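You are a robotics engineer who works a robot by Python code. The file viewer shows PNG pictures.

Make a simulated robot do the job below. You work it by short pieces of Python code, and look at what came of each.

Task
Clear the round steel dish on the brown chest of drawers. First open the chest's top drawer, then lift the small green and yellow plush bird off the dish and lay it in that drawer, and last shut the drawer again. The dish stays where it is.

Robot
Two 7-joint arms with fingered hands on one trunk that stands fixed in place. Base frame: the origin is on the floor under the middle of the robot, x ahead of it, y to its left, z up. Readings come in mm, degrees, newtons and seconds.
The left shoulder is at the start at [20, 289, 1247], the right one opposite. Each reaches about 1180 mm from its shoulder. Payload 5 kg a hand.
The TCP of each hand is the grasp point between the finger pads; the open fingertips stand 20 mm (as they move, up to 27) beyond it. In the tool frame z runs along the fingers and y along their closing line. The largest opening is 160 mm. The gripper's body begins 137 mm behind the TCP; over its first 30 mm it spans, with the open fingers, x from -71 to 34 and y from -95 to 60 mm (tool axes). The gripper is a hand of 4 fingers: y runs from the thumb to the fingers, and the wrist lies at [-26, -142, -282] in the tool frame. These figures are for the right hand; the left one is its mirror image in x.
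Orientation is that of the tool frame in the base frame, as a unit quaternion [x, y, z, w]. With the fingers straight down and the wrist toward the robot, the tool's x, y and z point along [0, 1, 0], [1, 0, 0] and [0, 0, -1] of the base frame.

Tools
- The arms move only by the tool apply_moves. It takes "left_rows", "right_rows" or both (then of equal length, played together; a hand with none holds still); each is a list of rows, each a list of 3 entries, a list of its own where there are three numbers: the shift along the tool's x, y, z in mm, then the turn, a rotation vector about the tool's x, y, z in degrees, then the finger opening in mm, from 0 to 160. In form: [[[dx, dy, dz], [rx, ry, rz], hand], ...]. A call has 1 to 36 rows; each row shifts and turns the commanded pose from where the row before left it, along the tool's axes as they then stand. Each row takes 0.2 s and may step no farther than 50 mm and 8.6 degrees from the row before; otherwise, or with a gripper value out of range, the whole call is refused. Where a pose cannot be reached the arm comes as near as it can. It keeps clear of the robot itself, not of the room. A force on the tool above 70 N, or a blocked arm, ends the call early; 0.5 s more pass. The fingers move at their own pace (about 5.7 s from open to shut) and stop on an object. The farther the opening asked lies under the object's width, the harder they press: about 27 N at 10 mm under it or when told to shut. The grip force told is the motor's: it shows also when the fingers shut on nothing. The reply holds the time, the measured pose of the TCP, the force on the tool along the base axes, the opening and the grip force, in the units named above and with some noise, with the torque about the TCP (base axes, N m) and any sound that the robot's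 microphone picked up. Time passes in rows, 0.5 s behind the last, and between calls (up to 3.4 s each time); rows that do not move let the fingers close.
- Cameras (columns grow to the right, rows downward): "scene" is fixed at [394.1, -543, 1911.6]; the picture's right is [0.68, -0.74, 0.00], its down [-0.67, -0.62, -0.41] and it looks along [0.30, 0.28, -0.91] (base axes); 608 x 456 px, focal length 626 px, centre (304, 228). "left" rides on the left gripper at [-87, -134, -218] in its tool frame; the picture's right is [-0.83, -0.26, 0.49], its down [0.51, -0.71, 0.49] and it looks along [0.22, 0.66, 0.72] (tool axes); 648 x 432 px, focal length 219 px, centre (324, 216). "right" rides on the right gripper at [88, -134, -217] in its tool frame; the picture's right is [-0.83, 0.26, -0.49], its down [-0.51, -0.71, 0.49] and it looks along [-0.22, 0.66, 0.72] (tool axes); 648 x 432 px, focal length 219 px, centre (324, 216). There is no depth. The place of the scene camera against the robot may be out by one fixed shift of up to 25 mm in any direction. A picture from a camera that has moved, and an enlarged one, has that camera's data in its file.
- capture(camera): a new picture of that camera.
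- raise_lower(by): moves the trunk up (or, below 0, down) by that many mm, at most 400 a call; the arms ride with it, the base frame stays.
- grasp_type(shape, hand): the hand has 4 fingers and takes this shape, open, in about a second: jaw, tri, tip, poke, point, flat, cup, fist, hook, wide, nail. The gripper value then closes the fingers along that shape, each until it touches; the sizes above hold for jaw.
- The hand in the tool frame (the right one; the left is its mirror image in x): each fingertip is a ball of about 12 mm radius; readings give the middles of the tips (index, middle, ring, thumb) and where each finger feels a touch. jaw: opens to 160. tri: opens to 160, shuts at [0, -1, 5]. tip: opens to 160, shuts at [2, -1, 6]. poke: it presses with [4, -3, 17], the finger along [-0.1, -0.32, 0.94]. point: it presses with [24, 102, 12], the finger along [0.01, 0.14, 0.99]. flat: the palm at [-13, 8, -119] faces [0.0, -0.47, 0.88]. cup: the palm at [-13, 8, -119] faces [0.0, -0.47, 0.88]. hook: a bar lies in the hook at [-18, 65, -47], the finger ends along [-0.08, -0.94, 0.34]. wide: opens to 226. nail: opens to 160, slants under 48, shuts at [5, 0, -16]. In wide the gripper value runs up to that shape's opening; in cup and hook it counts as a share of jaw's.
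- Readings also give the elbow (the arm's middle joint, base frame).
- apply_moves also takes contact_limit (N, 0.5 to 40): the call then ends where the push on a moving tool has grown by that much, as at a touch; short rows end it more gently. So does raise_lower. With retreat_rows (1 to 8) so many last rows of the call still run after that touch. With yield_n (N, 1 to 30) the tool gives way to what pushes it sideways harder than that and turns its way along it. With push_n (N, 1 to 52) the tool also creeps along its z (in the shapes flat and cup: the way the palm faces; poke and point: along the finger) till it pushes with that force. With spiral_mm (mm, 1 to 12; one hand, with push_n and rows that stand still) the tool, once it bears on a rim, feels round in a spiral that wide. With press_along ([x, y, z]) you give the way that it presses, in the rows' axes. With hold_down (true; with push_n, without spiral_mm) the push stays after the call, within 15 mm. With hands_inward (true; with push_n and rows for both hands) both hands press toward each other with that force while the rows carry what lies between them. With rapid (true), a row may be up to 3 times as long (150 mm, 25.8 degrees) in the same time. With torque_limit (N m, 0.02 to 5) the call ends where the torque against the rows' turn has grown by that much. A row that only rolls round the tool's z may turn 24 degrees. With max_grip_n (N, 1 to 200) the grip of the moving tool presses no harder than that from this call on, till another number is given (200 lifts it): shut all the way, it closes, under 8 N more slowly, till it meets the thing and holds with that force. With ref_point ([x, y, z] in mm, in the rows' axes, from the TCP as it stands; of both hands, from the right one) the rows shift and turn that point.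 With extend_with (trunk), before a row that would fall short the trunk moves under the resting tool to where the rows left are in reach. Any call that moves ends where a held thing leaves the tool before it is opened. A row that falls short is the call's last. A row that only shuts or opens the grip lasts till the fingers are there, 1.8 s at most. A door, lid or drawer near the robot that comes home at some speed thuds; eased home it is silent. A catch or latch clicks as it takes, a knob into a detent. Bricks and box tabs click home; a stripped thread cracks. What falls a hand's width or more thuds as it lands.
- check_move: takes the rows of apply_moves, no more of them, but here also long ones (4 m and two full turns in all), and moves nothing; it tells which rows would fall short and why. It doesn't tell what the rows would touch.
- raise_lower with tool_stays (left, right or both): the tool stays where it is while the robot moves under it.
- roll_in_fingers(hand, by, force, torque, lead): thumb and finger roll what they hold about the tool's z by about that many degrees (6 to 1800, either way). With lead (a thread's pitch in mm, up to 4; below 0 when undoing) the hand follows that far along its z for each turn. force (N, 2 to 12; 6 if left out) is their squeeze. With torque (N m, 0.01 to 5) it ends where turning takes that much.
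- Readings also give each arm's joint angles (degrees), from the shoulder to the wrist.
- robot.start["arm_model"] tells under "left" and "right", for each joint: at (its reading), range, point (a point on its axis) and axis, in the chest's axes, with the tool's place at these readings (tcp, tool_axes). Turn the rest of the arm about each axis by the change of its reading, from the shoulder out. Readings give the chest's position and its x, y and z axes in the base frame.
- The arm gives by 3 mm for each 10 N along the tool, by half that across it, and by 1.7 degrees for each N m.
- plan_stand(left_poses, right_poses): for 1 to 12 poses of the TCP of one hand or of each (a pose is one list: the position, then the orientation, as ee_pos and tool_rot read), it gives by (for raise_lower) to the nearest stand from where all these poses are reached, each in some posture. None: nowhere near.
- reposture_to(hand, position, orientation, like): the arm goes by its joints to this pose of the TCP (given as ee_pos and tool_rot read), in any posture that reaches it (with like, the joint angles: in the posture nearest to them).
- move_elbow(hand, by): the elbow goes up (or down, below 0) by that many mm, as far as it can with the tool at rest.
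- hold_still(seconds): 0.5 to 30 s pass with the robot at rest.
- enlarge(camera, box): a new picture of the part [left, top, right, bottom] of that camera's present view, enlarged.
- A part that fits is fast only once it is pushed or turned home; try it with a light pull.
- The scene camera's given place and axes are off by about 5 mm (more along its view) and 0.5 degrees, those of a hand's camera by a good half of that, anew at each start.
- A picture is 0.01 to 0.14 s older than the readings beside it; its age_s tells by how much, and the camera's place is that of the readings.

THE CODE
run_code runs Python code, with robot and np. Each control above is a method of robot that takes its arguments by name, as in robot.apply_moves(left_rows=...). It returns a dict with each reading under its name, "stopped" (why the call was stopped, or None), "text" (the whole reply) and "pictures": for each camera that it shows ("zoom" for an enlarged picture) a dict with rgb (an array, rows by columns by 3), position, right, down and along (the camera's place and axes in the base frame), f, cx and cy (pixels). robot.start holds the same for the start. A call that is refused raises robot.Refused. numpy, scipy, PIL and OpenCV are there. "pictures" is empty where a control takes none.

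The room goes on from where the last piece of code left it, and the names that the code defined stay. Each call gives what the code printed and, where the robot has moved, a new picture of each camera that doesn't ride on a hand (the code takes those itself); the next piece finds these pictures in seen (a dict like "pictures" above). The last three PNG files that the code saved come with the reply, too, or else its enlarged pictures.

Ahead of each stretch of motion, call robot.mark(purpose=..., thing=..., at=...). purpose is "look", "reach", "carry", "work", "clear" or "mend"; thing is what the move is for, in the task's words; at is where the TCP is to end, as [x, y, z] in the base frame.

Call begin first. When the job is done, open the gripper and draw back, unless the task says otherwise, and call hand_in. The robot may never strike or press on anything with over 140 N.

Request:
begin()

```text
The code runs in /workdir/runs/start0.
t: 0.0
left_ee_pos: [706.0, 56.8, 1032.9]
left_tool_rot: [0.707, 0.707, 0.001, -0.002]
left_ft_force: [-0.4, -0.1, -0.1]
left_torque: [0.0, -0.01, 0.04]
left_finger_gap: 159.8
left_grip_force: 0.0
left_shape: jaw
left_fingertips: [[-10.9, 90.8, 5.1], [18.8, 91.4, 6.1], [47.7, 93.8, 0.4], [-0.8, -93.3, 3.9]]
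left_joint angles: [144.6, -0.4, 27.0, 105.5, 97.8, 25.7, -89.6]
left_elbow: [303.6, 270.9, 1592.7]
right_ee_pos: [587.7, -587.8, 1031.9]
right_tool_rot: [0.708, 0.707, 0.0, -0.002]
right_ft_force: [0.0, -1.0, -0.8]
right_torque: [-0.03, 0.01, 0.03]
right_finger_gap: 159.6
right_grip_force: 0.1
right_shape: jaw
right_fingertips: [[10.7, 91.1, 5.0], [-18.8, 92.0, 6.6], [-48.0, 93.2, -0.5], [-0.4, -92.7, 3.0]]
right_joint angles: [148.8, 7.3, -41.6, 113.4, -94.4, 35.7, 71.3]
right_elbow: [270.3, -369.8, 1611.2]
trunk travel left (down, up): [-249.0, 441.0]
chest position: [9.3, -4.3, 1245.3]
chest axes: [[1.0, -0.0002, -0.0071], [0.0002, 1.0, 0.0025], [0.0071, -0.0025, 1.0]]
at 0 s; pictures: scene
```

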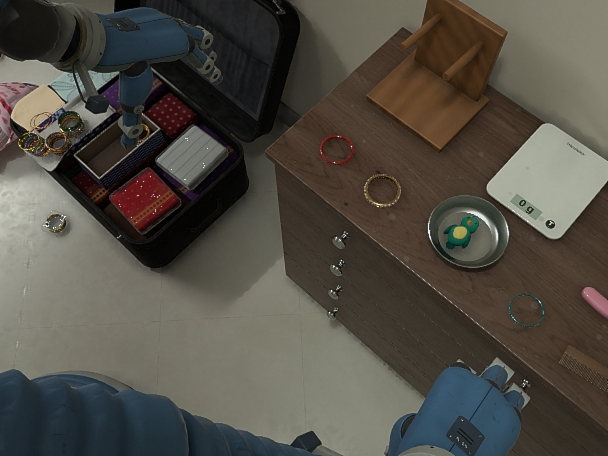

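```python
from PIL import Image
print(robot.start.keys())
print(robot.start['arm_model'])
s=robot.start['pictures']['scene']
print({k:v for k,v in s.items() if k!='rgb'})
pl=robot.capture(camera='left')['pictures']; pr=robot.capture(camera='right')['pictures']
L0=pl['left'];R0=pr['right']
def save(p,n,sc=2):
    im=Image.fromarray(p['rgb']); im=im.resize((int(im.width*sc),int(im.height*sc)),Image.BICUBIC); im.save(n)
save(L0,'l.png');save(R0,'r.png');save(s,'s.png')
for p in (L0,R0): print({k:v for k,v in p.items() if k!='rgb'})
```

```text
dict_keys(['stopped', 'text', 't', 'left_ee_pos', 'left_tool_rot', 'left_ft_force', 'left_torque', 'left_finger_gap', 'left_grip_force', 'left_shape', 'left_fingertips', 'left_joint angles', 'left_elbow', 'right_ee_pos', 'right_tool_rot', 'right_ft_force', 'right_torque', 'right_finger_gap', 'right_grip_force', 'right_shape', 'right_fingertips', 'right_joint angles', 'right_elbow', 'trunk travel left (down, up)', 'chest position', 'chest axes', 'pictures', 'arm_model'])
{'left': {'at': [144.6, -0.42, 26.96, 105.5, 97.75, 25.71, -89.55], 'range': [[-66.0, 170.0], [-23.0, 147.0], [-147.0, 147.0], [2.0, 144.0], [-164.0, 164.0], [-115.0, 115.0], [-172.0, 172.0]], 'point': [[11.1, 211.4, 0.5], [11.1, 292.2, 0.3], [88.1, 291.5, 110.2], [292.8, 274.1, 348.9], [391.2, 212.0, 277.3], [545.1, 89.4, 77.2], [578.8, 89.3, 33.7]], 'axis': [[0.0, -1.0, 0.0025], [-0.8192, 0.0015, 0.5735], [-0.5734, 0.0053, -0.8192], [0.3752, 0.8906, -0.2569], [-0.5486, 0.4367, 0.713], [0.791, -0.0053, 0.6118], [-0.6118, 0.0033, 0.791]], 'slides': [False, False, False, False, False, False, False], 'tcp': [691.1, 61.9, -202.9], 'tool_axes': [[0.0, 1.0, -0.0042], [0.9999, 0.0, 0.0126], [0.0126, -0.0042, -0.9999]]}, 'right': {'at': [148.84, 7.3, -41.62, 113.39, -94.4, 35.73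, 71.29], 'range': [[-66.0, 170.0], [-23.0, 147.0], [-147.0, 147.0], [2.0, 144.0], [-164.0, 164.0], [-115.0, 115.0], [-172.0, 172.0]], 'point': [[11.1, -205.1, 1.5], [11.1, -285.9, 1.7], [79.2, -302.7, 116.1], [258.7, -364.6, 367.4], [329.1, -451.1, 288.6], [427.0, -607.3, 76.9], [460.7, -607.4, 33.4]], 'axis': [[0.0, -1.0, 0.0025], [0.8594, -0.0013, -0.5113], [0.5071, -0.1249, 0.8528], [0.6194, 0.7408, -0.2599], [0.3488, -0.5562, -0.7543], [0.7488, -0.3186, 0.5812], [0.6123, -0.0033, -0.7907]], 'slides': [False, False, False, False, False, False, False], 'tcp': [573.2, -582.0, -203.3], 'tool_axes': [[0.0003, 1.0, -0.0039], [0.9999, -0.0002, 0.0131], [0.0131, -0.0039, -0.9999]]}}
{'position': array([ 394.1, -543. , 1911.6]), 'right': array([ 0.6764, -0.7366,  0.    ]), 'down': array([-0.6714, -0.6165, -0.4113]), 'along': array([ 0.303 ,  0.2782, -0.9115]), 'f': 626.4, 'cx': 304.0, 'cy': 228.0, 'age_s': 0.035}
{'position': array([ 571.9,  -32.4, 1251.9]), 'right': array([-0.2605, -0.8338, -0.4867]), 'down': array([-0.7088,  0.5075, -0.4901]), 'along': array([ 0.6556,  0.2173, -0.7231]), 'f': 219.1, 'cx': 324.0, 'cy': 216.0, 'age_s': 0.031}
{'position': array([ 454.5, -500.1, 1248.3]), 'right': array([ 0.2586, -0.835 ,  0.4856]), 'down': array([-0.7106, -0.505 , -0.4899]), 'along': array([ 0.6543, -0.2184, -0.724 ]), 'f': 219.1, 'cx': 324.0, 'cy': 216.0, 'age_s': 0.035}
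at 0 s; pictures: l.png, r.png, s.png
```

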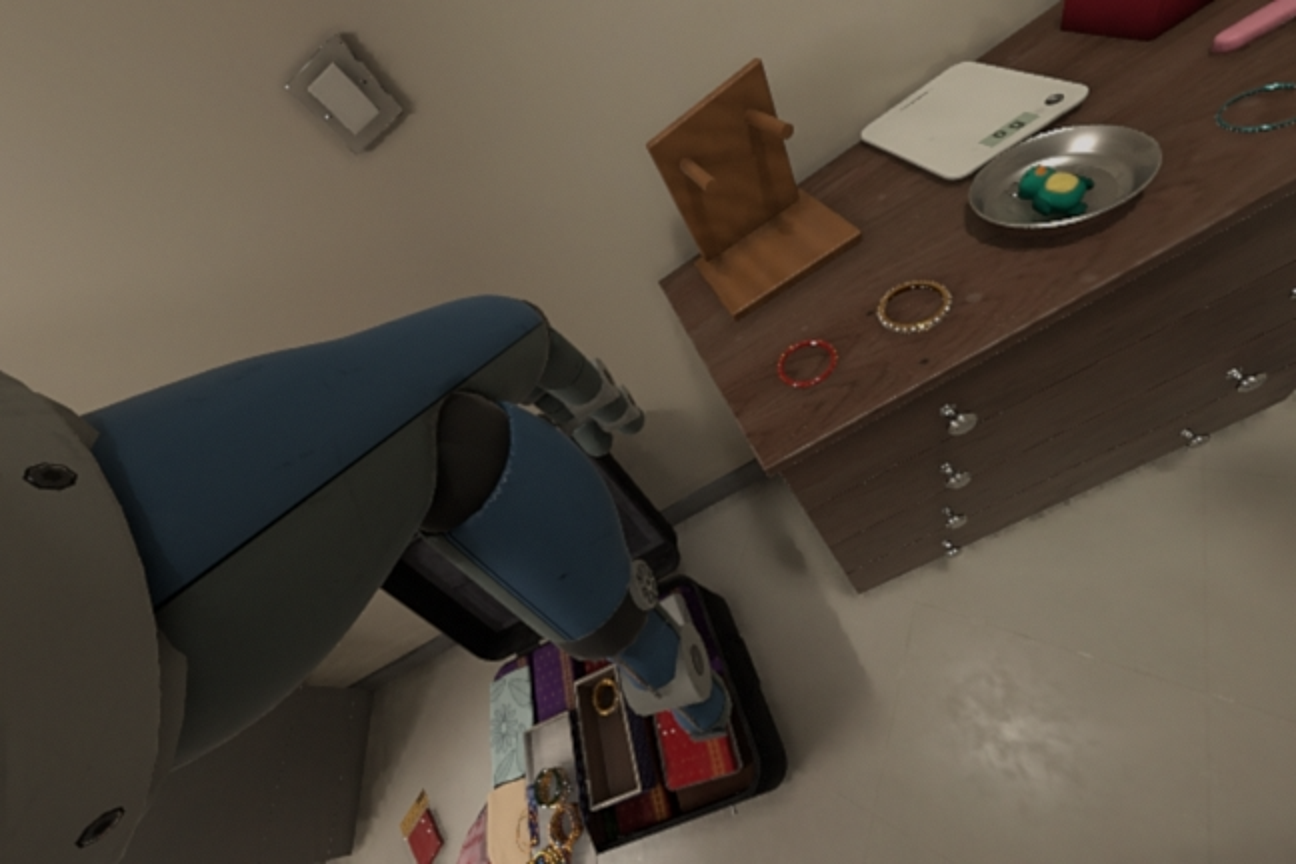

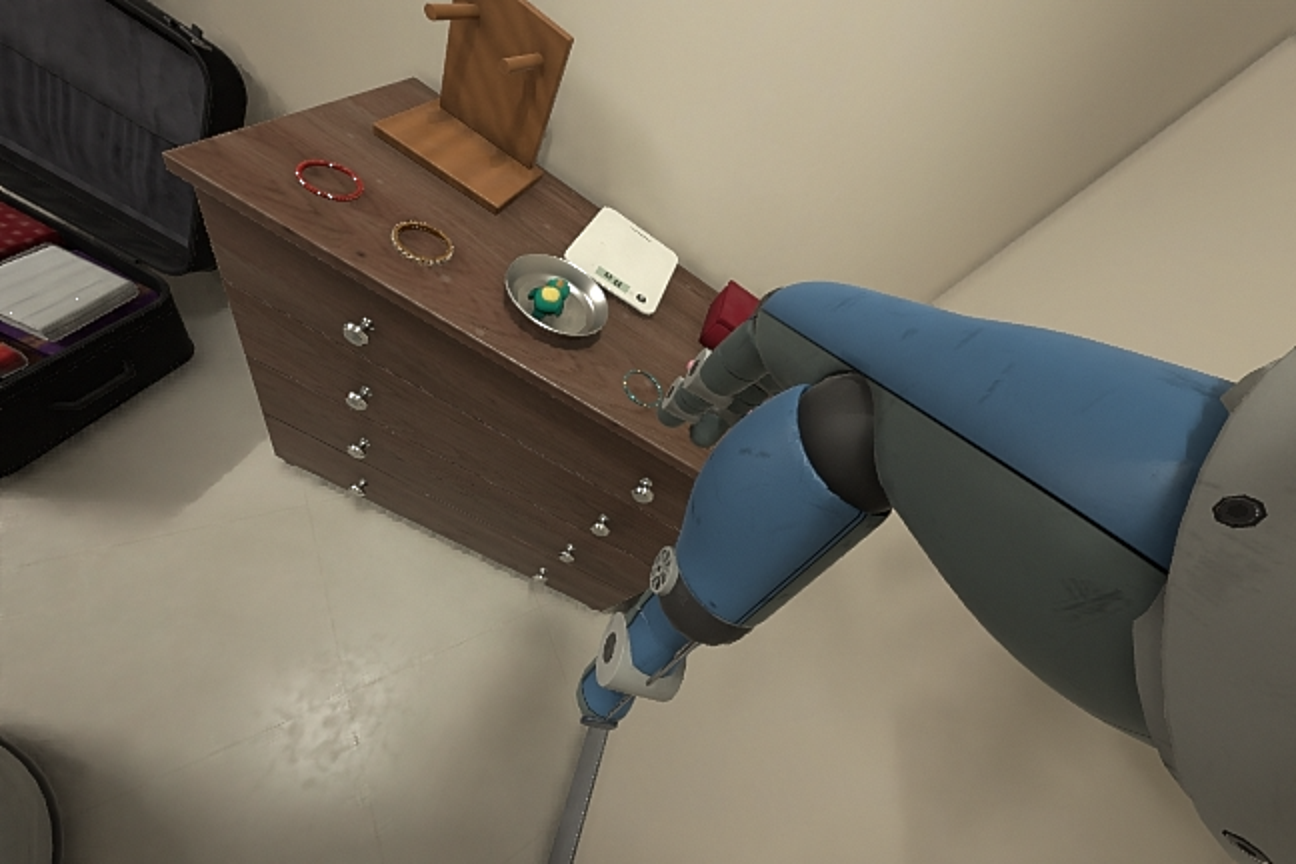

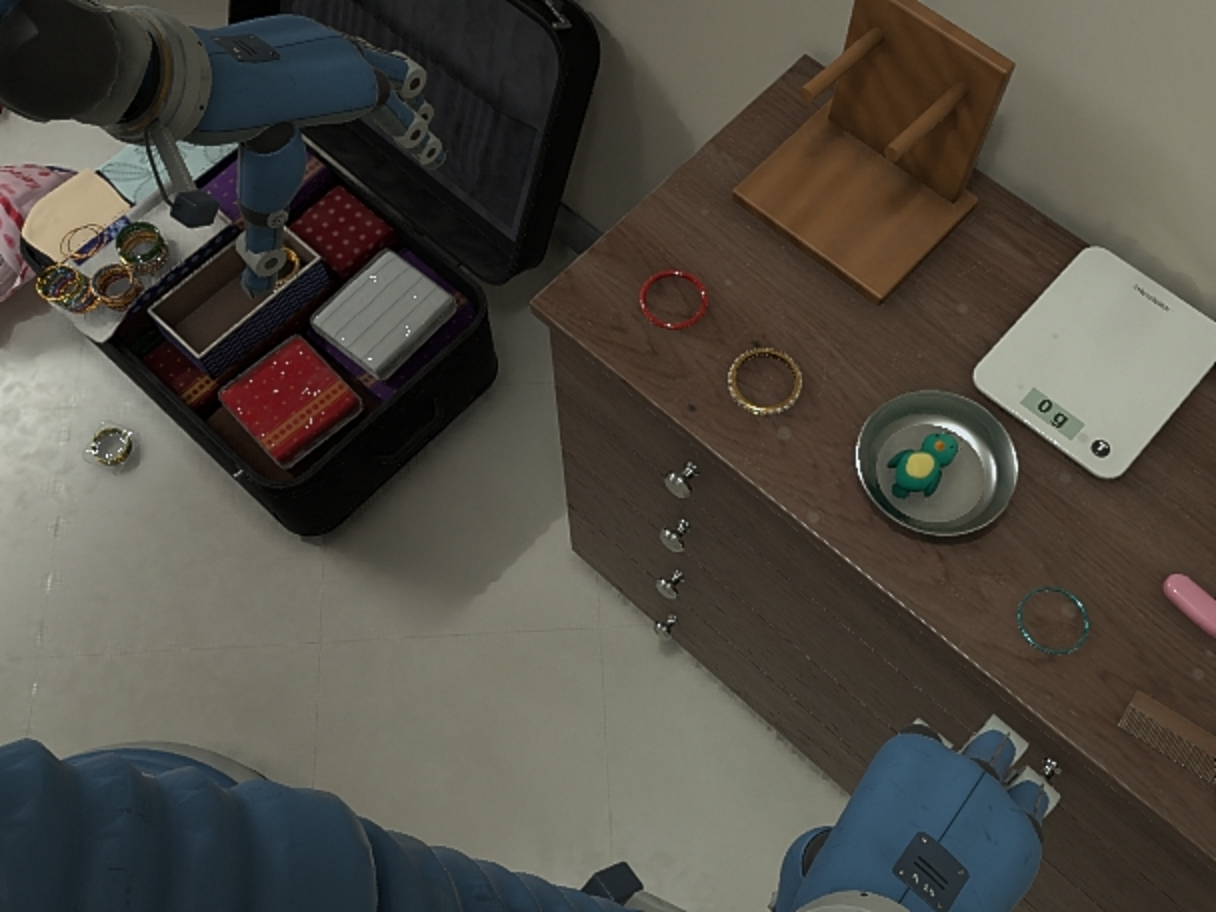

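```python
def zoom(cam,box,n):
    p=robot.enlarge(camera=cam,box=box)['pictures']['zoom']
    Image.fromarray(p['rgb']).save(n); print(n,p['rgb'].shape,{k:v for k,v in p.items() if k!='rgb'}); return p
zs=zoom('scene',[300,170,420,260],'a.png')
zl=zoom('left',[420,160,540,250],'b.png')
zr=zoom('right',[120,120,240,210],'c.png')
```

```text
a.png (456, 608, 3) {'position': array([ 394.1, -543. , 1911.6]), 'right': array([ 0.6764, -0.7366,  0.    ]), 'down': array([-0.6714, -0.6165, -0.4113]), 'along': array([ 0.303 ,  0.2782, -0.9115]), 'f': 3173.9, 'cx': 20.3, 'cy': 293.9, 'age_s': 0.035}
b.png (432, 648, 3) {'position': array([ 571.9,  -32.4, 1251.9]), 'right': array([-0.2605, -0.8338, -0.4867]), 'down': array([-0.7088,  0.5075, -0.4901]), 'along': array([ 0.6556,  0.2173, -0.7231]), 'f': 1051.8, 'cx': -424.8, 'cy': 268.8, 'age_s': 0.031}
c.png (432, 648, 3) {'position': array([ 454.5, -500.1, 1248.3]), 'right': array([ 0.2586, -0.835 ,  0.4856]), 'down': array([-0.7106, -0.505 , -0.4899]), 'along': array([ 0.6543, -0.2184, -0.724 ]), 'f': 1051.8, 'cx': 1015.2, 'cy': 460.8, 'age_s': 0.035}
at 0 s; pictures: a.png, b.png, c.png
```

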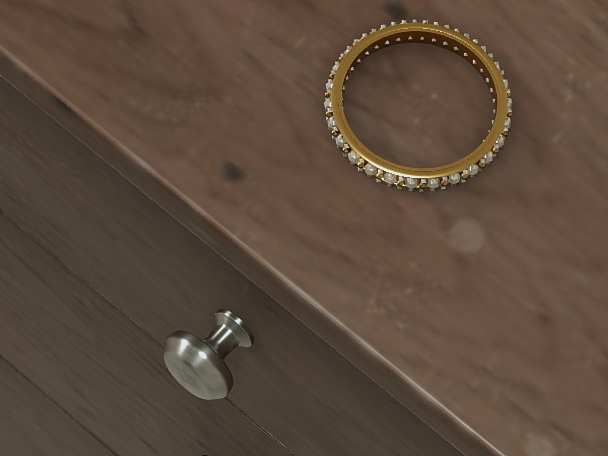

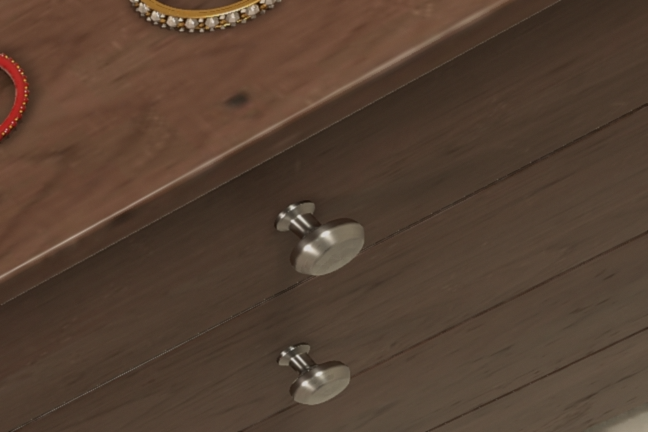

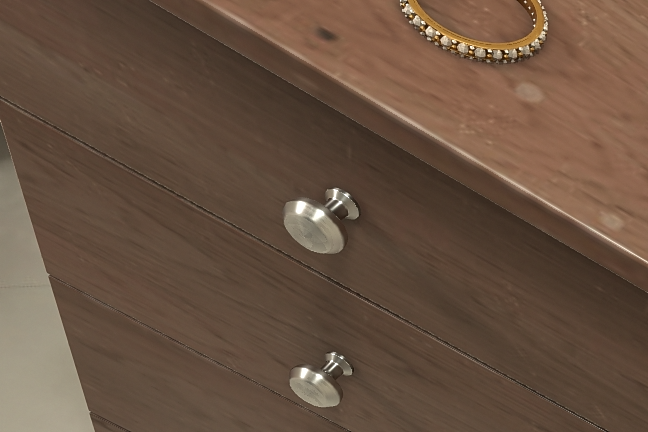

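```python
def ray(p,u,v):
    d=p['along']+p['right']*(u-p['cx'])/p['f']+p['down']*(v-p['cy'])/p['f']
    return np.array(p['position'],float), d/np.linalg.norm(d)
def tri(*obs):
    A=np.zeros((3,3));b=np.zeros(3);rs=[]
    for p,u,v in obs:
        o,d=ray(p,u,v);M=np.eye(3)-np.outer(d,d);A+=M;b+=M@o;rs.append((o,d,M))
    x=np.linalg.solve(A,b)
    return x.round(1),[round(float(np.linalg.norm(M@(x-o))),1) for o,d,M in rs]
def onz(p,u,v,z):
    o,d=ray(p,u,v);return (o+d*(z-o[2])/d[2]).round(1)
def onplane(p,u,v,p0,n):
    o,d=ray(p,u,v);return (o+d*np.dot(np.array(p0)-o,n)/np.dot(d,n)).round(1)
def proj(p,x):
    r=np.array(x)-p['position'];z=r@p['along'];return np.array([p['cx']+p['f']*(r@p['right'])/z,p['cy']+p['f']*(r@p['down'])/z]).round(1)
print('spot',tri((zs,233,172),(zl,237,100),(zr,326,34)), tri((zl,237,100),(zr,326,34)))
print('knob face',tri((zs,193,374),(zl,334,256),(zr,311,233)),tri((zl,334,256),(zr,311,233)))
print('knob base',tri((zs,234,328),(zl,295,216),(zr,342,204)),tri((zl,295,216),(zr,342,204)))
print('knob2 face',tri((zl,325,390),(zr,313,392)))
print('corner',tri((s,265.5,151.5),(L0,383,234.5),(R0,81.5,76.5)),tri((L0,383,234.5),(R0,81.5,76.5)))
print('back corner',tri((s,403,27.5),(L0,329.5,141),(R0,207,39)))
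print('floor corner',tri((s,286.5,275),(L0,429.5,297),(R0,138,227.5)))
bs=zoom('scene',[415,190,525,275],'a.png')
bl=zoom('left',[475,50,595,130],'b.png')
br=zoom('right',[230,115,330,185],'c.png')
```

```text
spot (array([ 861.8, -221.6,  798.2]), [7.5, 3.4, 5.7]) (array([ 861.4, -217.6,  801.3]), [2.2, 2.2])
knob face (array([ 823.7, -240.7,  691.8]), [7.8, 3.7, 6.5]) (array([ 822.8, -236.6,  696.3]), [3.0, 3.0])
knob base (array([ 850.2, -240.4,  694.7]), [7.7, 3.2, 6.1]) (array([ 849.3, -236.4,  698.9]), [2.3, 2.3])
knob2 face (array([ 823.5, -237.3,  531.5]), [3.3, 3.3])
corner (array([839.8, -18.7, 797.4]), [7.6, 4.5, 4.6]) (array([840. , -14.8, 799.2]), [2.1, 2.1])
back corner (array([1290. ,  -18.4,  795.2]), [9.6, 4.3, 5.9])
floor corner (array([855.7, -33.8,  59.1]), [12.4, 5.8, 9.0])
a.png (456, 608, 3) {'position': array([ 394.1, -543. , 1911.6]), 'right': array([ 0.6764, -0.7366,  0.    ]), 'down': array([-0.6714, -0.6165, -0.4113]), 'along': array([ 0.303 ,  0.2782, -0.9115]), 'f': 3360.6, 'cx': -586.5, 'cy': 203.9, 'age_s': 0.035}
b.png (432, 648, 3) {'position': array([ 571.9,  -32.4, 1251.9]), 'right': array([-0.2605, -0.8338, -0.4867]), 'down': array([-0.7088,  0.5075, -0.4901]), 'along': array([ 0.6556,  0.2173, -0.7231]), 'f': 1183.3, 'cx': -815.4, 'cy': 896.4, 'age_s': 0.031}
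c.png (432, 648, 3) {'position': array([ 454.5, -500.1, 1248.3]), 'right': array([ 0.2586, -0.835 ,  0.4856]), 'down': array([-0.7106, -0.505 , -0.4899]), 'along': array([ 0.6543, -0.2184, -0.724 ]), 'f': 1352.3, 'cx': 595.5, 'cy': 623.3, 'age_s': 0.035}
at 0 s; pictures: a.png, b.png, c.png
```

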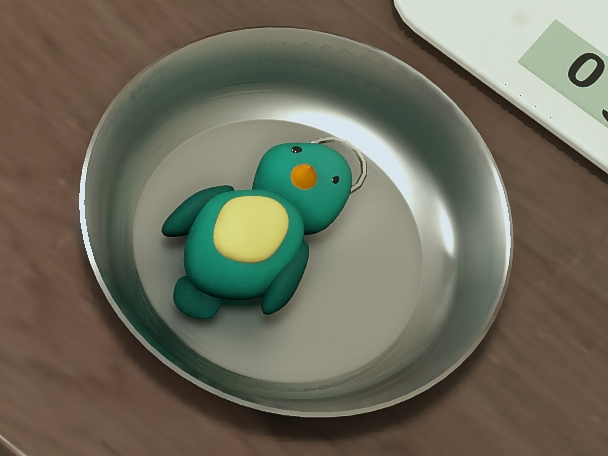

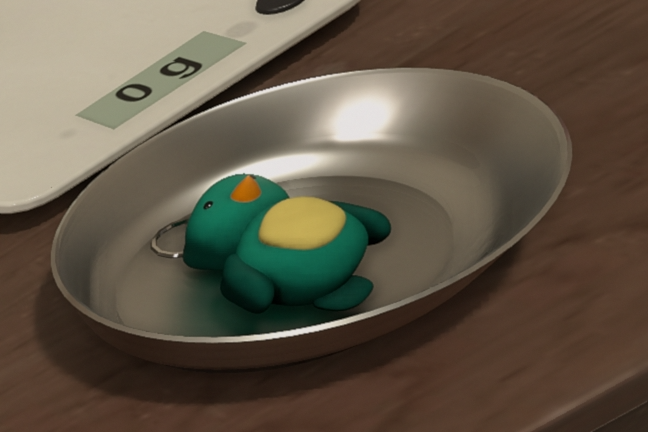

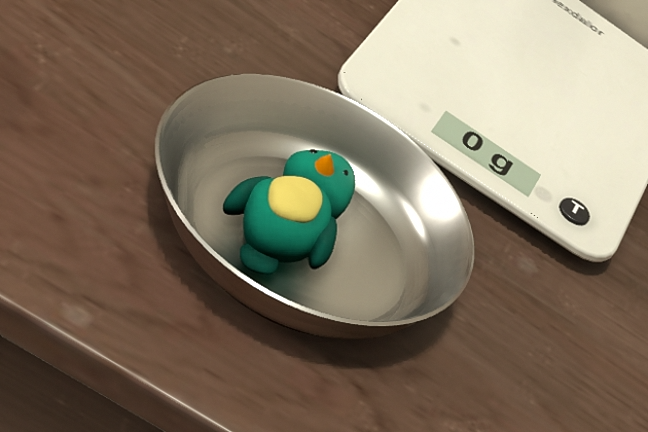

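```python
print('beak',tri((bs,307,168),(bl,249,177),(br,329,155)),tri((bl,249,177),(br,329,155)))
print('belly',tri((bs,251,226),(bl,302,218),(br,296,195)),tri((bl,302,218),(br,296,195)))
print('eyeL',tri((bs,296,150),(bl,208,205),(br,313,151)))
print('tail',tri((bs,196,298),(bl,347,294),(br,258,260)))
print('wingL tip',tri((bs,168,232),(bl,262,302),(br,227,208)))
print('wingR tip',tri((bs,270,309),(bl,385,232),(br,316,263)))
# rim fit
rim={'s':(bs,[(80,205),(110,103),(180,46),(270,27),(370,46),(450,100),(500,175),(512,240),(490,330),(420,393),(320,417),(220,393),(140,335),(95,265)]),
'l':(bl,[(52,255),(80,192),(160,132),(280,84),(400,68),(500,81),(555,115),(571,160),(540,220),(450,282),(330,328),(220,342),(120,333),(70,299)]),
'r':(br,[(155,145),(175,98),(240,74),(320,88),(400,133),(455,195),(474,250),(455,300),(380,326),(300,310),(220,260),(170,195)])}
from scipy.optimize import least_squares
for z in (820,825,830,835):
  for k,(p,pts) in rim.items():
    P=np.array([onz(p,u,v,z) for u,v in pts])[:,:2]
    r=least_squares(lambda c:np.linalg.norm(P-c[:2],axis=1)-c[2],[*P.mean(0),70]);print(z,k,r.x.round(1),np.abs(r.fun).max().round(1))
ks=zoom('scene',[480,350,580,425],'a.png')
kr=zoom('right',[265,195,365,265],'b.png')
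kl=zoom('left',[360,190,500,310],'c.png')
```

```text
beak (array([ 973.1, -431.1,  846.4]), [7.9, 2.6, 6.5]) (array([ 971.4, -425.9,  850.2]), [2.0, 2.0])
belly (array([ 945.6, -429.4,  839.4]), [7.9, 2.4, 6.4]) (array([ 944.1, -424.3,  843.2]), [1.8, 1.8])
eyeL (array([ 981.2, -422.9,  837.1]), [8.1, 2.6, 6.7])
tail (array([ 921.6, -429.7,  815.9]), [7.5, 2.4, 6.6])
wingL tip (array([ 932.8, -407.1,  822.6]), [8.3, 2.6, 6.4])
wingR tip (array([ 932.5, -451.7,  823.1]), [7.9, 2.4, 6.9])
820 s [ 966.1 -444.4   76.1] 0.9
820 l [ 974.7 -448.5   78.4] 1.3
820 r [ 985.4 -430.    77.9] 1.1
825 s [ 963.5 -444.9   75.7] 0.8
825 l [ 970.1 -443.6   77.5] 1.4
825 r [ 979.2 -430.8   77. ] 1.1
830 s [ 960.8 -445.3   75.4] 0.8
830 l [ 965.4 -438.8   76.6] 1.4
830 r [ 973.  -431.7   76. ] 1.1
835 s [ 958.2 -445.8   75. ] 0.8
835 l [ 960.8 -434.    75.7] 1.3
835 r [ 966.8 -432.5   75.1] 1.0
a.png (456, 608, 3) {'position': array([ 394.1, -543. , 1911.6]), 'right': array([ 0.6764, -0.7366,  0.    ]), 'down': array([-0.6714, -0.6165, -0.4113]), 'along': array([ 0.303 ,  0.2782, -0.9115]), 'f': 3808.7, 'cx': -1070.1, 'cy': -741.8, 'age_s': 0.035}
b.png (432, 648, 3) {'position': array([ 454.5, -500.1, 1248.3]), 'right': array([ 0.2586, -0.835 ,  0.4856]), 'down': array([-0.7106, -0.505 , -0.4899]), 'along': array([ 0.6543, -0.2184, -0.724 ]), 'f': 1352.3, 'cx': 379.5, 'cy': 129.6, 'age_s': 0.035}
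c.png (432, 648, 3) {'position': array([ 571.9,  -32.4, 1251.9]), 'right': array([-0.2605, -0.8338, -0.4867]), 'down': array([-0.7088,  0.5075, -0.4901]), 'along': array([ 0.6556,  0.2173, -0.7231]), 'f': 788.8, 'cx': -57.6, 'cy': 93.6, 'age_s': 0.031}
at 0 s; pictures: a.png, b.png, c.png
```

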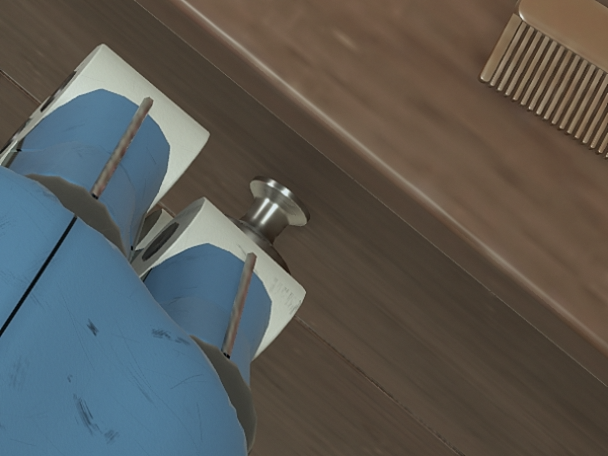

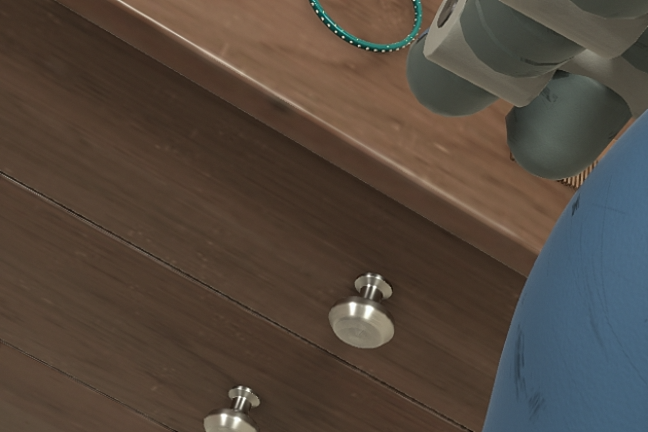

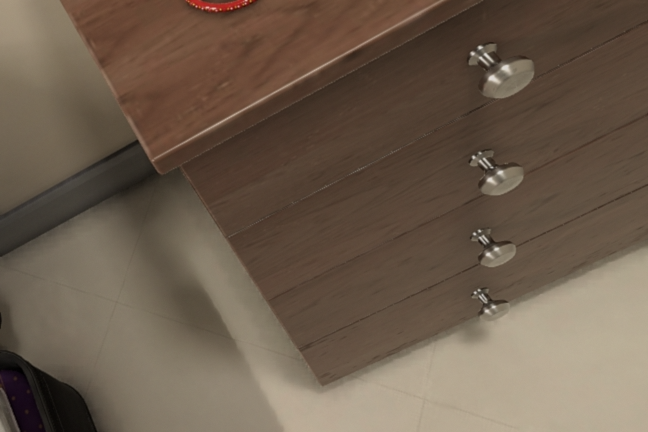

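```python
from scipy.spatial.transform import Rotation as Ro, Slerp
print('R knob base',tri((ks,280,201),(kr,373,287)), onz(kr,373,287,697), onz(zr,342,204,697), onz(ks,280,201,697), onz(zs,234,328,697))
print('edge s',[onz(p,u,v,800) for p,u,v in [(zs,0,47),(zs,503,455),(ks,178,0),(ks,607,354),(s,265.5,151.5)]])
print('edge l',[onz(p,u,v,800) for p,u,v in [(kl,153,161),(kl,445,0),(zl,0,279),(zl,505,0),(bl,515,431),(bl,647,368)]])
print('edge r',[onz(p,u,v,800) for p,u,v in [(zr,200,0),(zr,647,263),(br,0,298),(br,235,431),(kr,125,0),(kr,535,255)]])
print('gaps',[onplane(kl,u,v,[851,0,0],[1,0,0]) for u,v in [(182,169),(227,238),(268,300),(300,350),(323,385)]])
state=dict(robot.start)
def upd(r):
    state.update({k:v for k,v in r.items() if k not in('pictures',)}); return r
def pose(h): return np.array(state[h+'_ee_pos'],float),Ro.from_quat(state[h+'_tool_rot'])
def frame(z,y):
    z=np.array(z,float);z/=np.linalg.norm(z);y=np.array(y,float);y-=z*(y@z);y/=np.linalg.norm(y);return Ro.from_matrix(np.c_[np.cross(y,z),y,z])
def rows_from(p0,R0_,seq):
    rows=[];p,R=np.array(p0,float),R0_
    for q,Q,g in seq:
        rows.append([R.inv().apply(np.array(q)-p).round(3).tolist(),np.degrees((R.inv()*Q).as_rotvec()).round(3).tolist(),float(g)]);p,R=np.array(q,float),Q
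    return rows
pL,RL=pose('left')
for phi in (45,70,90,110):
    f=np.radians(phi);Rk=frame([1,0,0],[0,-np.sin(f),np.cos(f)])
    r=robot.check_move(left_rows=rows_from(pL,RL,[([750,-237,697],Rk,60),([828,-237,697],Rk,60),([700,-237,697],Rk,60),([620,-237,697],Rk,60),([570,-237,697],Rk,60)]))
    print(phi,r)
pR,RR=pose('right')
for a,psi in ((10,0),(15,0),(15,10),(20,0)):
    a_=np.radians(a);ps=np.radians(psi);Rb=frame([np.sin(a_),0,-np.cos(a_)],[np.sin(ps),-np.cos(ps),0])
    r=robot.check_move(right_rows=rows_from(pR,RR,[([925,-426,910],Rb,60),([945,-426,825],Rb,60)]))
    print(a,psi,r)
```

```text
R knob base (array([ 848.7, -698. ,  700.4]), [8.3, 8.3]) [ 855.9 -692.3  697. ] [ 853.4 -235.5  697. ] [ 845.5 -705.4  697. ] [ 846.7 -248.6  697. ]
edge s [array([ 837.6, -124.8,  800. ]), array([ 837.4, -382.2,  800. ]), array([ 835.7, -636.3,  800. ]), array([ 834.1, -784.3,  800. ]), array([837.3, -28.3, 800. ])]
edge l [array([837.2, -13.2, 800. ]), array([ 837.8, -205.8,  800. ]), array([837.6, -88.4, 800. ]), array([ 838.5, -317.9,  800. ]), array([ 840.9, -418.1,  800. ]), array([ 837.6, -457.3,  800. ])]
edge r [array([ 841.8, -171.1,  800. ]), array([ 844.4, -405.7,  800. ]), array([ 843.4, -352.1,  800. ]), array([ 847.1, -456.6,  800. ]), array([ 847.6, -507.6,  800. ]), array([ 842.8, -727. ,  800. ])]
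gaps [array([851. , -25.5, 748.4]), array([851. , -26.3, 613.1]), array([851. , -27.8, 442. ]), array([851. , -28.5, 249.4]), array([851. , -29.8,  66. ])]
45 {'stopped': None, 'text': "left hand would fall short: row 1, 2, 3, 4 (row 1: the arm would meet the robot's body; short by 25.0 mm and 5.0 degrees; another posture of the arm reaches the last pose; with extend_with the robot looks for a place from which the rows are in reach)\nleft fingertips at the last pose, as now bent (base frame): [[574.0, -309.0, 756.0], [575.0, -289.0, 778.0], [569.0, -269.0, 799.0], [572.0, -172.0, 633.0]]", 'left hand would fall short': "row 1, 2, 3, 4 (row 1: the arm would meet the robot's body; short by 25.0 mm and 5.0 degrees; another posture of the arm reaches the last pose; with extend_with the robot looks for a place from which the rows are in reach)", 'left fingertips at the last pose, as now bent (base frame)': [[574.0, -309.0, 756.0], [575.0, -289.0, 778.0], [569.0, -269.0, 799.0], [572.0, -172.0, 633.0]], 'pictures': {}}
70 {'stopped': None, 'text': "left hand would fall short: row 2 (row 2: the arm would meet the robot's body; short by 12.0 mm and 0.0 degrees; another posture of the arm reaches the last pose; with extend_with the robot looks for a place from which the rows are in reach)\nleft fingertips at the last pose, as now bent (base frame): [[574.0, -327.0, 721.0], [575.0, -317.0, 749.0], [569.0, -308.0, 777.0], [572.0, -150.0, 667.0]]", 'left hand would fall short': "row 2 (row 2: the arm would meet the robot's body; short by 12.0 mm and 0.0 degrees; another posture of the arm reaches the last pose; with extend_with the robot looks for a place from which the rows are in reach)", 'left fingertips at the last pose, as now bent (base frame)': [[574.0, -327.0, 721.0], [575.0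, -317.0, 749.0], [569.0, -308.0, 777.0], [572.0, -150.0, 667.0]], 'pictures': {}}
90 {'stopped': None, 'text': 'every row is in reach\nleft fingertips at the last pose, as now bent (base frame): [[574.0, -329.0, 689.0], [575.0, -329.0, 719.0], [569.0, -330.0, 748.0], [572.0, -144.0, 699.0]]', 'every row is in reach': '', 'left fingertips at the last pose, as now bent (base frame)': [[574.0, -329.0, 689.0], [575.0, -329.0, 719.0], [569.0, -330.0, 748.0], [572.0, -144.0, 699.0]], 'pictures': {}}
110 {'stopped': None, 'text': 'every row is in reach\nleft fingertips at the last pose, as now bent (base frame): [[574.0, -319.0, 658.0], [575.0, -330.0, 686.0], [569.0, -341.0, 713.0], [572.0, -150.0, 731.0]]', 'every row is in reach': '', 'left fingertips at the last pose, as now bent (base frame)': [[574.0, -319.0, 658.0], [575.0, -330.0, 686.0], [569.0, -341.0, 713.0], [572.0, -150.0, 731.0]], 'pictures': {}}
10 0 {'stopped': None, 'text': 'every row is in reach\nright fingertips at the last pose, as now bent (base frame): [[956.0, -515.0, 824.0], [927.0, -516.0, 818.0], [897.0, -518.0, 818.0], [945.0, -331.0, 823.0]]', 'every row is in reach': '', 'right fingertips at the last pose, as now bent (base frame)': [[956.0, -515.0, 824.0], [927.0, -516.0, 818.0], [897.0, -518.0, 818.0], [945.0, -331.0, 823.0]], 'pictures': {}}
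15 0 {'stopped': None, 'text': 'every row is in reach\nright fingertips at the last pose, as now bent (base frame): [[956.0, -515.0, 825.0], [928.0, -516.0, 816.0], [898.0, -518.0, 814.0], [945.0, -331.0, 824.0]]', 'every row is in reach': '', 'right fingertips at the last pose, as now bent (base frame)': [[956.0, -515.0, 825.0], [928.0, -516.0, 816.0], [898.0, -518.0, 814.0], [945.0, -331.0, 824.0]], 'pictures': {}}
15 10 {'stopped': None, 'text': 'every row is in reach\nright fingertips at the last pose, as now bent (base frame): [[971.0, -512.0, 829.0], [943.0, -518.0, 820.0], [914.0, -524.0, 819.0], [930.0, -333.0, 819.0]]', 'every row is in reach': '', 'right fingertips at the last pose, as now bent (base frame)': [[971.0, -512.0, 829.0], [943.0, -518.0, 820.0], [914.0, -524.0, 819.0], [930.0, -333.0, 819.0]], 'pictures': {}}
20 0 {'stopped': None, 'text': 'every row is in reach\nright fingertips at the last pose, as now bent (base frame): [[956.0, -515.0, 826.0], [929.0, -516.0, 815.0], [899.0, -518.0, 810.0], [945.0, -331.0, 824.0]]', 'every row is in reach': '', 'right fingertips at the last pose, as now bent (base frame)': [[956.0, -515.0, 826.0], [929.0, -516.0, 815.0], [899.0, -518.0, 810.0], [945.0, -331.0, 824.0]], 'pictures': {}}
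at 0 s; pictures: scene
```

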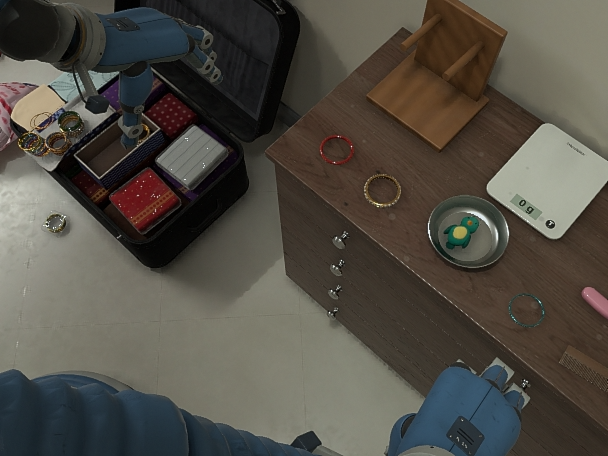

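```python
def ease(n,ramp=0.25):
    t=(np.arange(n)+0.5)/n; v=np.minimum(1,np.minimum(t,1-t)/ramp); v=np.sin(v*np.pi/2); c=np.cumsum(v); return c/c[-1]
def bez(P,t):
    P=[np.array(p,float) for p in P]
    while len(P)>1: P=[a*(1-t)+b*t for a,b in zip(P[:-1],P[1:])]
    return P[0]
def path(p0,Ra,ctrl,Rb,n,g,rot_span=(0,1),ramp=0.25):
    ts=np.linspace(0,1,400);C=np.array([bez([p0]+list(ctrl),t) for t in ts]);L=np.r_[0,np.cumsum(np.linalg.norm(np.diff(C,axis=0),axis=1))]
    sl=Slerp([0,1],Ro.concatenate([Ra,Rb]));seq=[]
    for e in ease(n,ramp):
        q=np.array([np.interp(e*L[-1],L,C[:,i]) for i in range(3)])
        u=np.clip((e-rot_span[0])/(rot_span[1]-rot_span[0]),0,1)
        seq.append((q,sl(u),g))
    return seq
def lim(rows): return max(np.linalg.norm(r[0]) for r in rows),max(np.linalg.norm(r[1]) for r in rows)
f=np.radians(110);Rk=frame([1,0,0],[0,-np.sin(f),np.cos(f)])
knob=np.array([823,-237,697.])
pre=knob-Rk.apply([3,2,0]);pre[0]=770
seq=path(pL,RL,[[670,-90,860],[660,pre[1],pre[2]],pre],Rk,24,62,rot_span=(0,0.95))
rowsL=rows_from(pL,RL,seq);print(lim(rowsL),pre)
box=np.array([[x,y,z] for x in(-39,80) for y in (-107,117) for z in (-206,20)])
for q,Q,g in seq:
    B=q+Q.apply(box);print(q.round(),B[:,0].max().round(),B[:,2].min().round())
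print(robot.check_move(left_rows=rowsL)['text'])
```

```text
(np.float64(24.899868051859233), np.float64(7.068580126163952)) [ 770.         -234.09455433  694.86496242]
[ 705.   55. 1030.] 823.0 1009.0
[ 704.   49. 1023.] 825.0 999.0
[ 702.   39. 1012.] 826.0 982.0
[699.  26. 997.] 827.0 961.0
[696.  11. 980.] 828.0 938.0
[693.  -4. 961.] 827.0 913.0
[690. -21. 942.] 826.0 889.0
[687. -37. 923.] 823.0 867.0
[685. -53. 905.] 818.0 846.0
[683. -69. 886.] 813.0 825.0
[682. -85. 867.] 806.0 807.0
[ 681. -101.  848.] 799.0 789.0
[ 681. -118.  829.] 791.0 773.0
[ 682. -134.  810.] 783.0 758.0
[ 684. -150.  792.] 775.0 744.0
[ 687. -166.  773.] 767.0 727.0
[ 693. -182.  754.] 761.0 703.0
[ 700. -198.  737.] 756.0 679.0
[ 711. -212.  720.] 755.0 655.0
[ 726. -224.  707.] 758.0 636.0
[ 743. -231.  699.] 765.0 623.0
[ 757. -233.  696.] 777.0 619.0
[ 767. -234.  695.] 787.0 618.0
[ 770. -234.  695.] 790.0 618.0
every row is in reach
left fingertips at the last pose, as now bent (base frame): [[774.0, -317.0, 656.0], [775.0, -328.0, 684.0], [769.0, -338.0, 711.0], [772.0, -147.0, 729.0]]
at 0 s; pictures: scene
```

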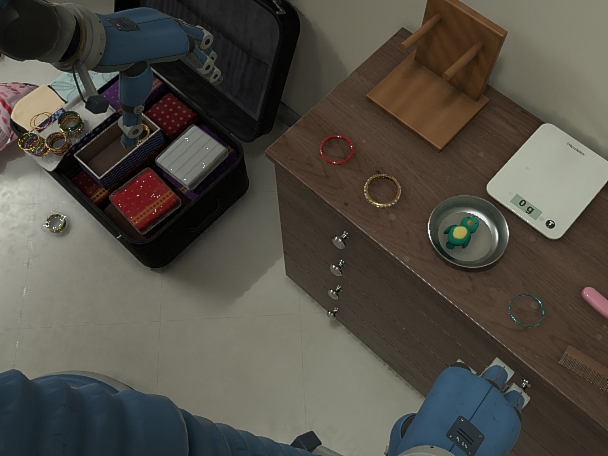

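```python
robot.mark(purpose='reach',thing="knob of the chest's top drawer",at=pre.round().tolist())
r=upd(robot.apply_moves(left_rows=rowsL));print(r['text'])
L1=robot.capture(camera='left')['pictures']['left'];save(L1,'l.png')
u,v=proj(L1,knob+[10,0,0]);print(u,v)
z1=zoom('left',[int(u-60),int(v-30),int(u+60),int(v+50)],'b.png')
z2=zoom('right',[110,115,240,205],'c.png')
```

```text
t: 6.2
left_ee_pos: [769.2, -234.3, 698.4]
left_tool_rot: [0.697, -0.121, 0.696, -0.121]
left_ft_force: [0.8, -0.7, -0.1]
left_torque: [-0.03, 0.02, -0.01]
left_finger_gap: 62.9
left_grip_force: 0.1
left_shape: jaw
left_fingertips: [[-10.8, 43.6, 5.9], [19.1, 43.7, 6.3], [47.6, 43.6, -0.1], [-0.3, -44.3, 4.0]]
left_joint angles: [74.1, -16.9, 33.0, 63.4, -19.0, 56.6, -138.3]
left_elbow: [419.7, 141.7, 1103.1]
right_ee_pos: [587.6, -587.5, 1031.9]
right_tool_rot: [0.708, 0.707, 0.0, -0.002]
right_ft_force: [0.3, -0.3, 0.2]
right_torque: [0.0, -0.04, 0.0]
right_finger_gap: 159.6
right_grip_force: 0.1
right_shape: jaw
right_fingertips: [[10.7, 91.1, 5.0], [-18.8, 92.0, 6.6], [-48.0, 93.2, -0.5], [-0.4, -92.7, 3.0]]
right_joint angles: [149.1, 7.0, -41.6, 113.5, -94.7, 35.7, 71.7]
right_elbow: [272.1, -368.4, 1612.2]
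left joints allow a turn about the tool's z of: [20.0, -50.0]
trunk travel left (down, up): [-249.0, 441.0]
chest position: [9.1, -4.1, 1245.4]
chest axes: [[1.0, 0.0, -0.0072], [0.0, 1.0, 0.004], [0.0072, -0.004, 1.0]]
344.9 277.0
b.png (432, 648, 3) {'position': array([550. , -80.4, 660.4]), 'right': array([ 0.4859,  0.5248, -0.6989]), 'down': array([0.4903, 0.4983, 0.7151]), 'along': array([ 0.7236, -0.6901, -0.0152]), 'f': 1183.3, 'cx': 216.0, 'cy': -167.4, 'age_s': 0.049}
c.png (432, 648, 3) {'position': array([ 454.6, -500. , 1248.5]), 'right': array([ 0.2592, -0.8356,  0.4844]), 'down': array([-0.7111, -0.5045, -0.4896]), 'along': array([ 0.6535, -0.2175, -0.725 ]), 'f': 1051.8, 'cx': 1039.2, 'cy': 484.8, 'age_s': 0.053}
at 6 s; pictures: scene, l.png, b.png, c.png
```

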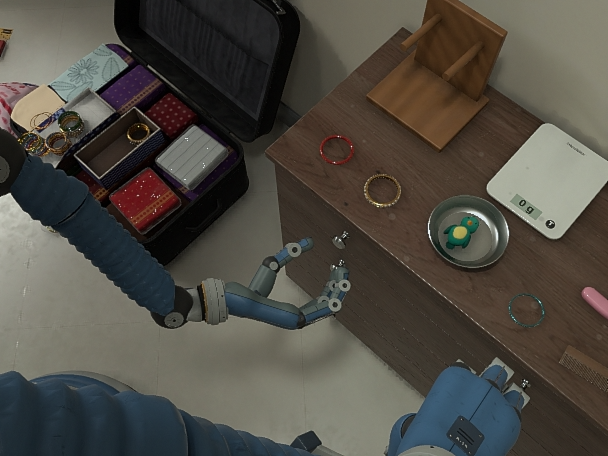

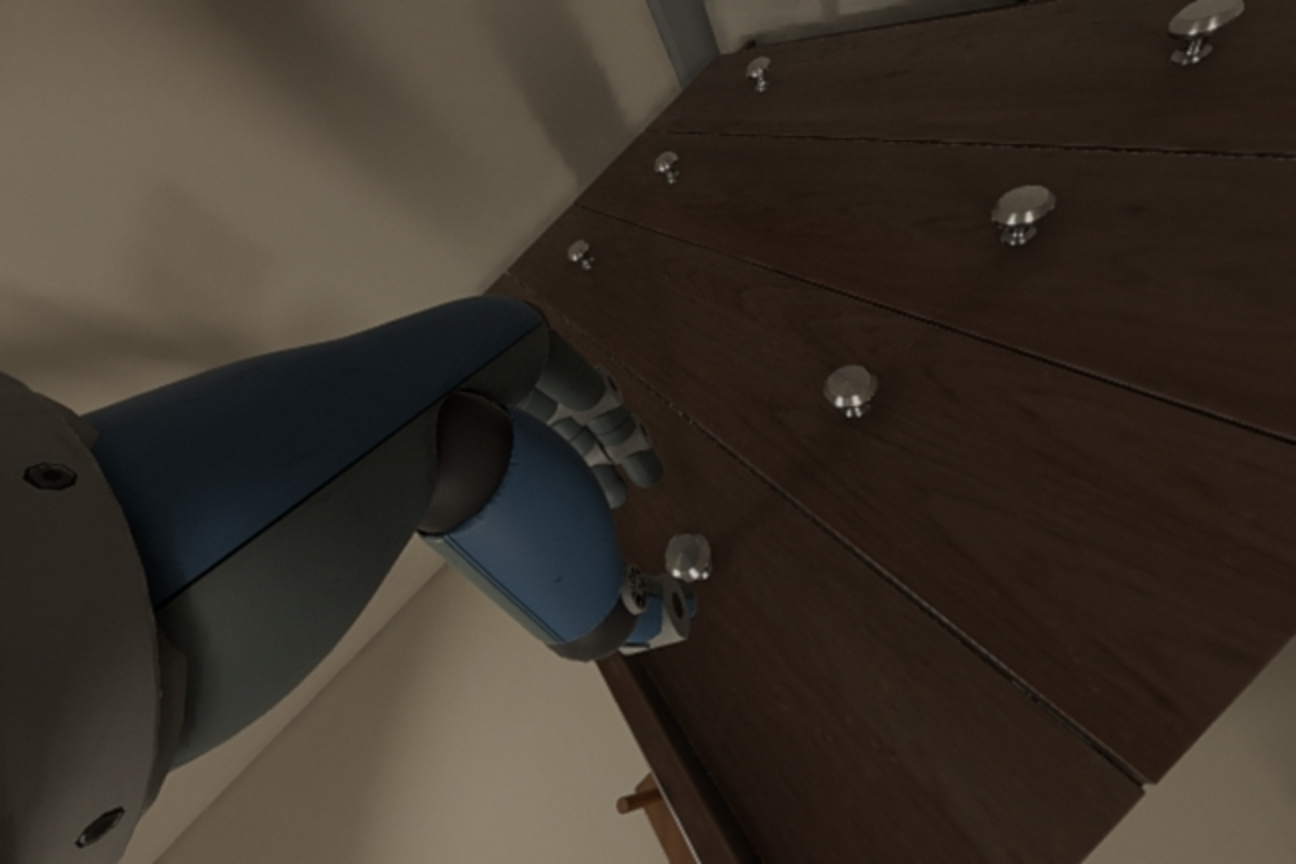

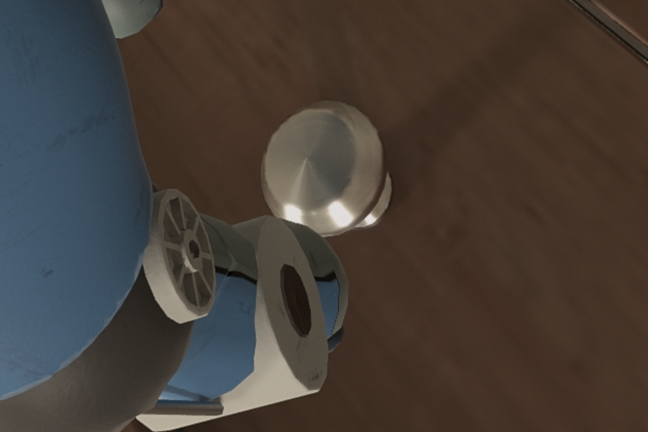

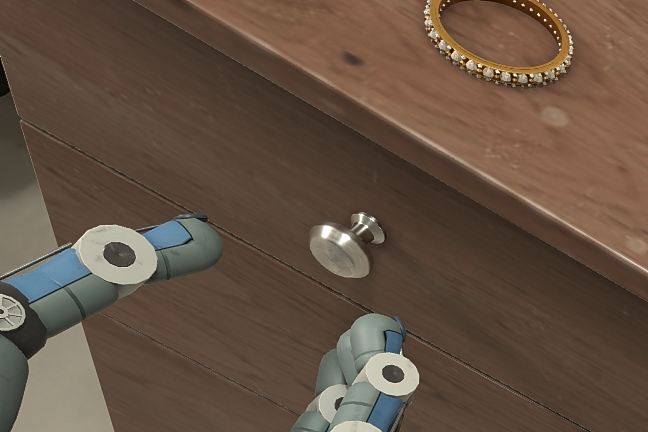

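```python
print(tri((z1,306,160),(z2,336,258)),tri((z1,306,160),(zl,334,256)),tri((z1,306,160),(zl,334,256),(z2,336,258)))
p,R=pose('left');T=p+R.apply(state['left_fingertips']);print(T)
print([proj(z2,t) for t in T]);print([proj(L1,t)*2 for t in T]);print([proj(z1,t) for t in T])
z3=zoom('scene',[280,215,390,300],'a.png');print([proj(z3,t) for t in T],proj(z3,knob))
```

```text
(array([ 823.7, -237.5,  699.6]), [0.7, 0.7]) (array([ 818.4, -234.1,  699.2]), [0.3, 0.3]) (array([ 821.4, -236.3,  698.7]), [1.1, 2.9, 2.8])
[[ 775.07438587 -271.70138108  673.51952002]
 [ 775.5160325  -281.87986597  701.63327811]
 [ 769.1557832  -291.39953467  728.50599916]
 [ 773.21030378 -192.4935147   713.05316521]]
[array([334.7, 372.5]), array([354. , 352.1]), array([364.4, 339.3]), array([177.7, 247.3])]
[array([647.8, 468.2]), array([611.8, 489.6]), array([573. , 505.8]), array([671.6, 600. ])]
[array([215.2, -69.4]), array([118. , -11.8]), array([13.6, 31.7]), array([279.8, 286.1])]
a.png (456, 608, 3) {'position': array([ 394.1, -543. , 1911.6]), 'right': array([ 0.6764, -0.7366,  0.    ]), 'down': array([-0.6714, -0.6165, -0.4113]), 'along': array([ 0.303 ,  0.2782, -0.9115]), 'f': 3360.6, 'cx': 137.7, 'cy': 69.7, 'age_s': 0.053}
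[array([285.1, 289.2]), array([308.6, 279.5]), array([319.7, 281.9]), array([133.2, 127.2])] [302.2 128. ]
at 6 s; pictures: a.png
```

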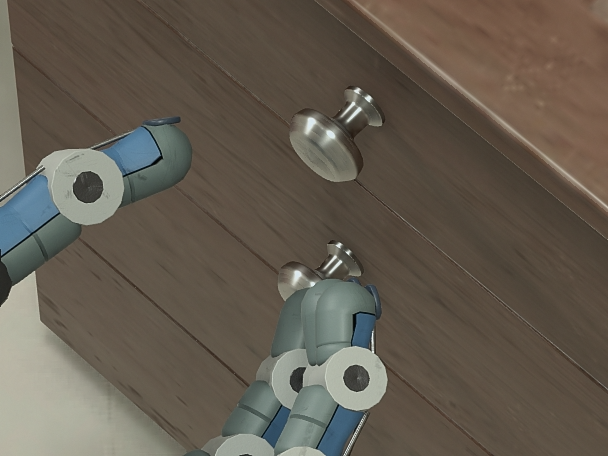

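```python
k2=tri((z1,303,160),(z2,320,259),(z3,295.5,125.5));print(k2)
knob=np.array([819.5,-234.5,699.])
gp=knob-Rk.apply([3.5,1.5,0]);gp[0]=826.5
def line(h,target,n,g,Rb=None,ramp=0.3):
    p,R=pose(h);return rows_from(p,R,path(p,R,[target],R if Rb is None else Rb,n,g,ramp=ramp))
def brief(r,h):
    print('t',r['t'],'stopped',r['stopped'])
    for l in r['text'].split('\n'):
        other='right' if h=='left' else 'left'
        if not l.startswith((other,'t:','chest','trunk')): print('  ',l)
robot.mark(purpose='reach',thing="knob of the chest's top drawer",at=gp.round().tolist())
r=upd(robot.apply_moves(left_rows=line('left',gp,8,48),contact_limit=6));brief(r,'left')
if r['stopped'] is None or r['left_ee_pos'][0]>822:
    r=upd(robot.apply_moves(left_rows=[[[0,0,0],[0,0,0],8]]));brief(r,'left')
z3=zoom('scene',[285,200,395,285],'a.png')
z2=zoom('right',[110,115,240,205],'c.png')
```

```text
(array([ 819.2, -234.4,  699.8]), [0.5, 2.0, 2.0])
t 9.2 stopped None
   left_ee_pos: [826.1, -232.8, 695.1]
   left_tool_rot: [0.697, -0.12, 0.696, -0.121]
   left_ft_force: [-0.9, -0.3, 0.4]
   left_torque: [-0.05, -0.04, -0.04]
   left_finger_gap: 48.0
   left_grip_force: 0.1
   left_shape: jaw
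   left_fingertips: [[-11.6, 35.6, 6.3], [18.2, 36.5, 6.1], [48.0, 35.9, -0.3], [-0.3, -38.0, 4.8]]
   left_joint angles: [70.8, -16.6, 34.9, 51.6, -23.9, 47.5, -135.6]
   left_elbow: [410.0, 141.2, 1078.2]
   left joints allow a turn about the tool's z of: [20.0, -30.0]
t 10.3 stopped None
   left_ee_pos: [827.5, -230.5, 693.6]
   left_tool_rot: [0.697, -0.121, 0.696, -0.123]
   left_ft_force: [1.2, 2.4, 0.0]
   left_mean force: [0.31, 0.7, 0.17]
   left_torque: [0.04, -0.02, -0.02]
   left_finger_gap: 26.7
   left_grip_force: 26.7
   left_shape: jaw
   left_fingertips: [[-10.0, 24.7, 6.5], [19.4, 24.0, 4.5], [48.2, 21.6, -0.1], [0.2, -25.8, 4.2]]
   left_touch: [[-5.9, 17.2, 3.9], [13.6, 14.6, 3.7], -, [1.3, -15.1, 4.4]]
   left_joint angles: [70.8, -16.5, 34.9, 51.6, -23.9, 47.4, -135.5]
   left_elbow: [408.3, 142.5, 1081.1]
   left joints allow a turn about the tool's z of: [20.0, -30.0]
a.png (456, 608, 3) {'position': array([ 394.1, -543. , 1911.6]), 'right': array([ 0.6764, -0.7366,  0.    ]), 'down': array([-0.6714, -0.6165, -0.4113]), 'along': array([ 0.303 ,  0.2782, -0.9115]), 'f': 3360.6, 'cx': 110.9, 'cy': 150.2, 'age_s': 0.048}
c.png (432, 648, 3) {'position': array([ 454.9, -499.6, 1248.5]), 'right': array([ 0.2595, -0.8354,  0.4846]), 'down': array([-0.711 , -0.5048, -0.4894]), 'along': array([ 0.6535, -0.2175, -0.725 ]), 'f': 1051.8, 'cx': 1039.2, 'cy': 484.8, 'age_s': 0.047}
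at 10 s; pictures: scene, a.png, c.png
```

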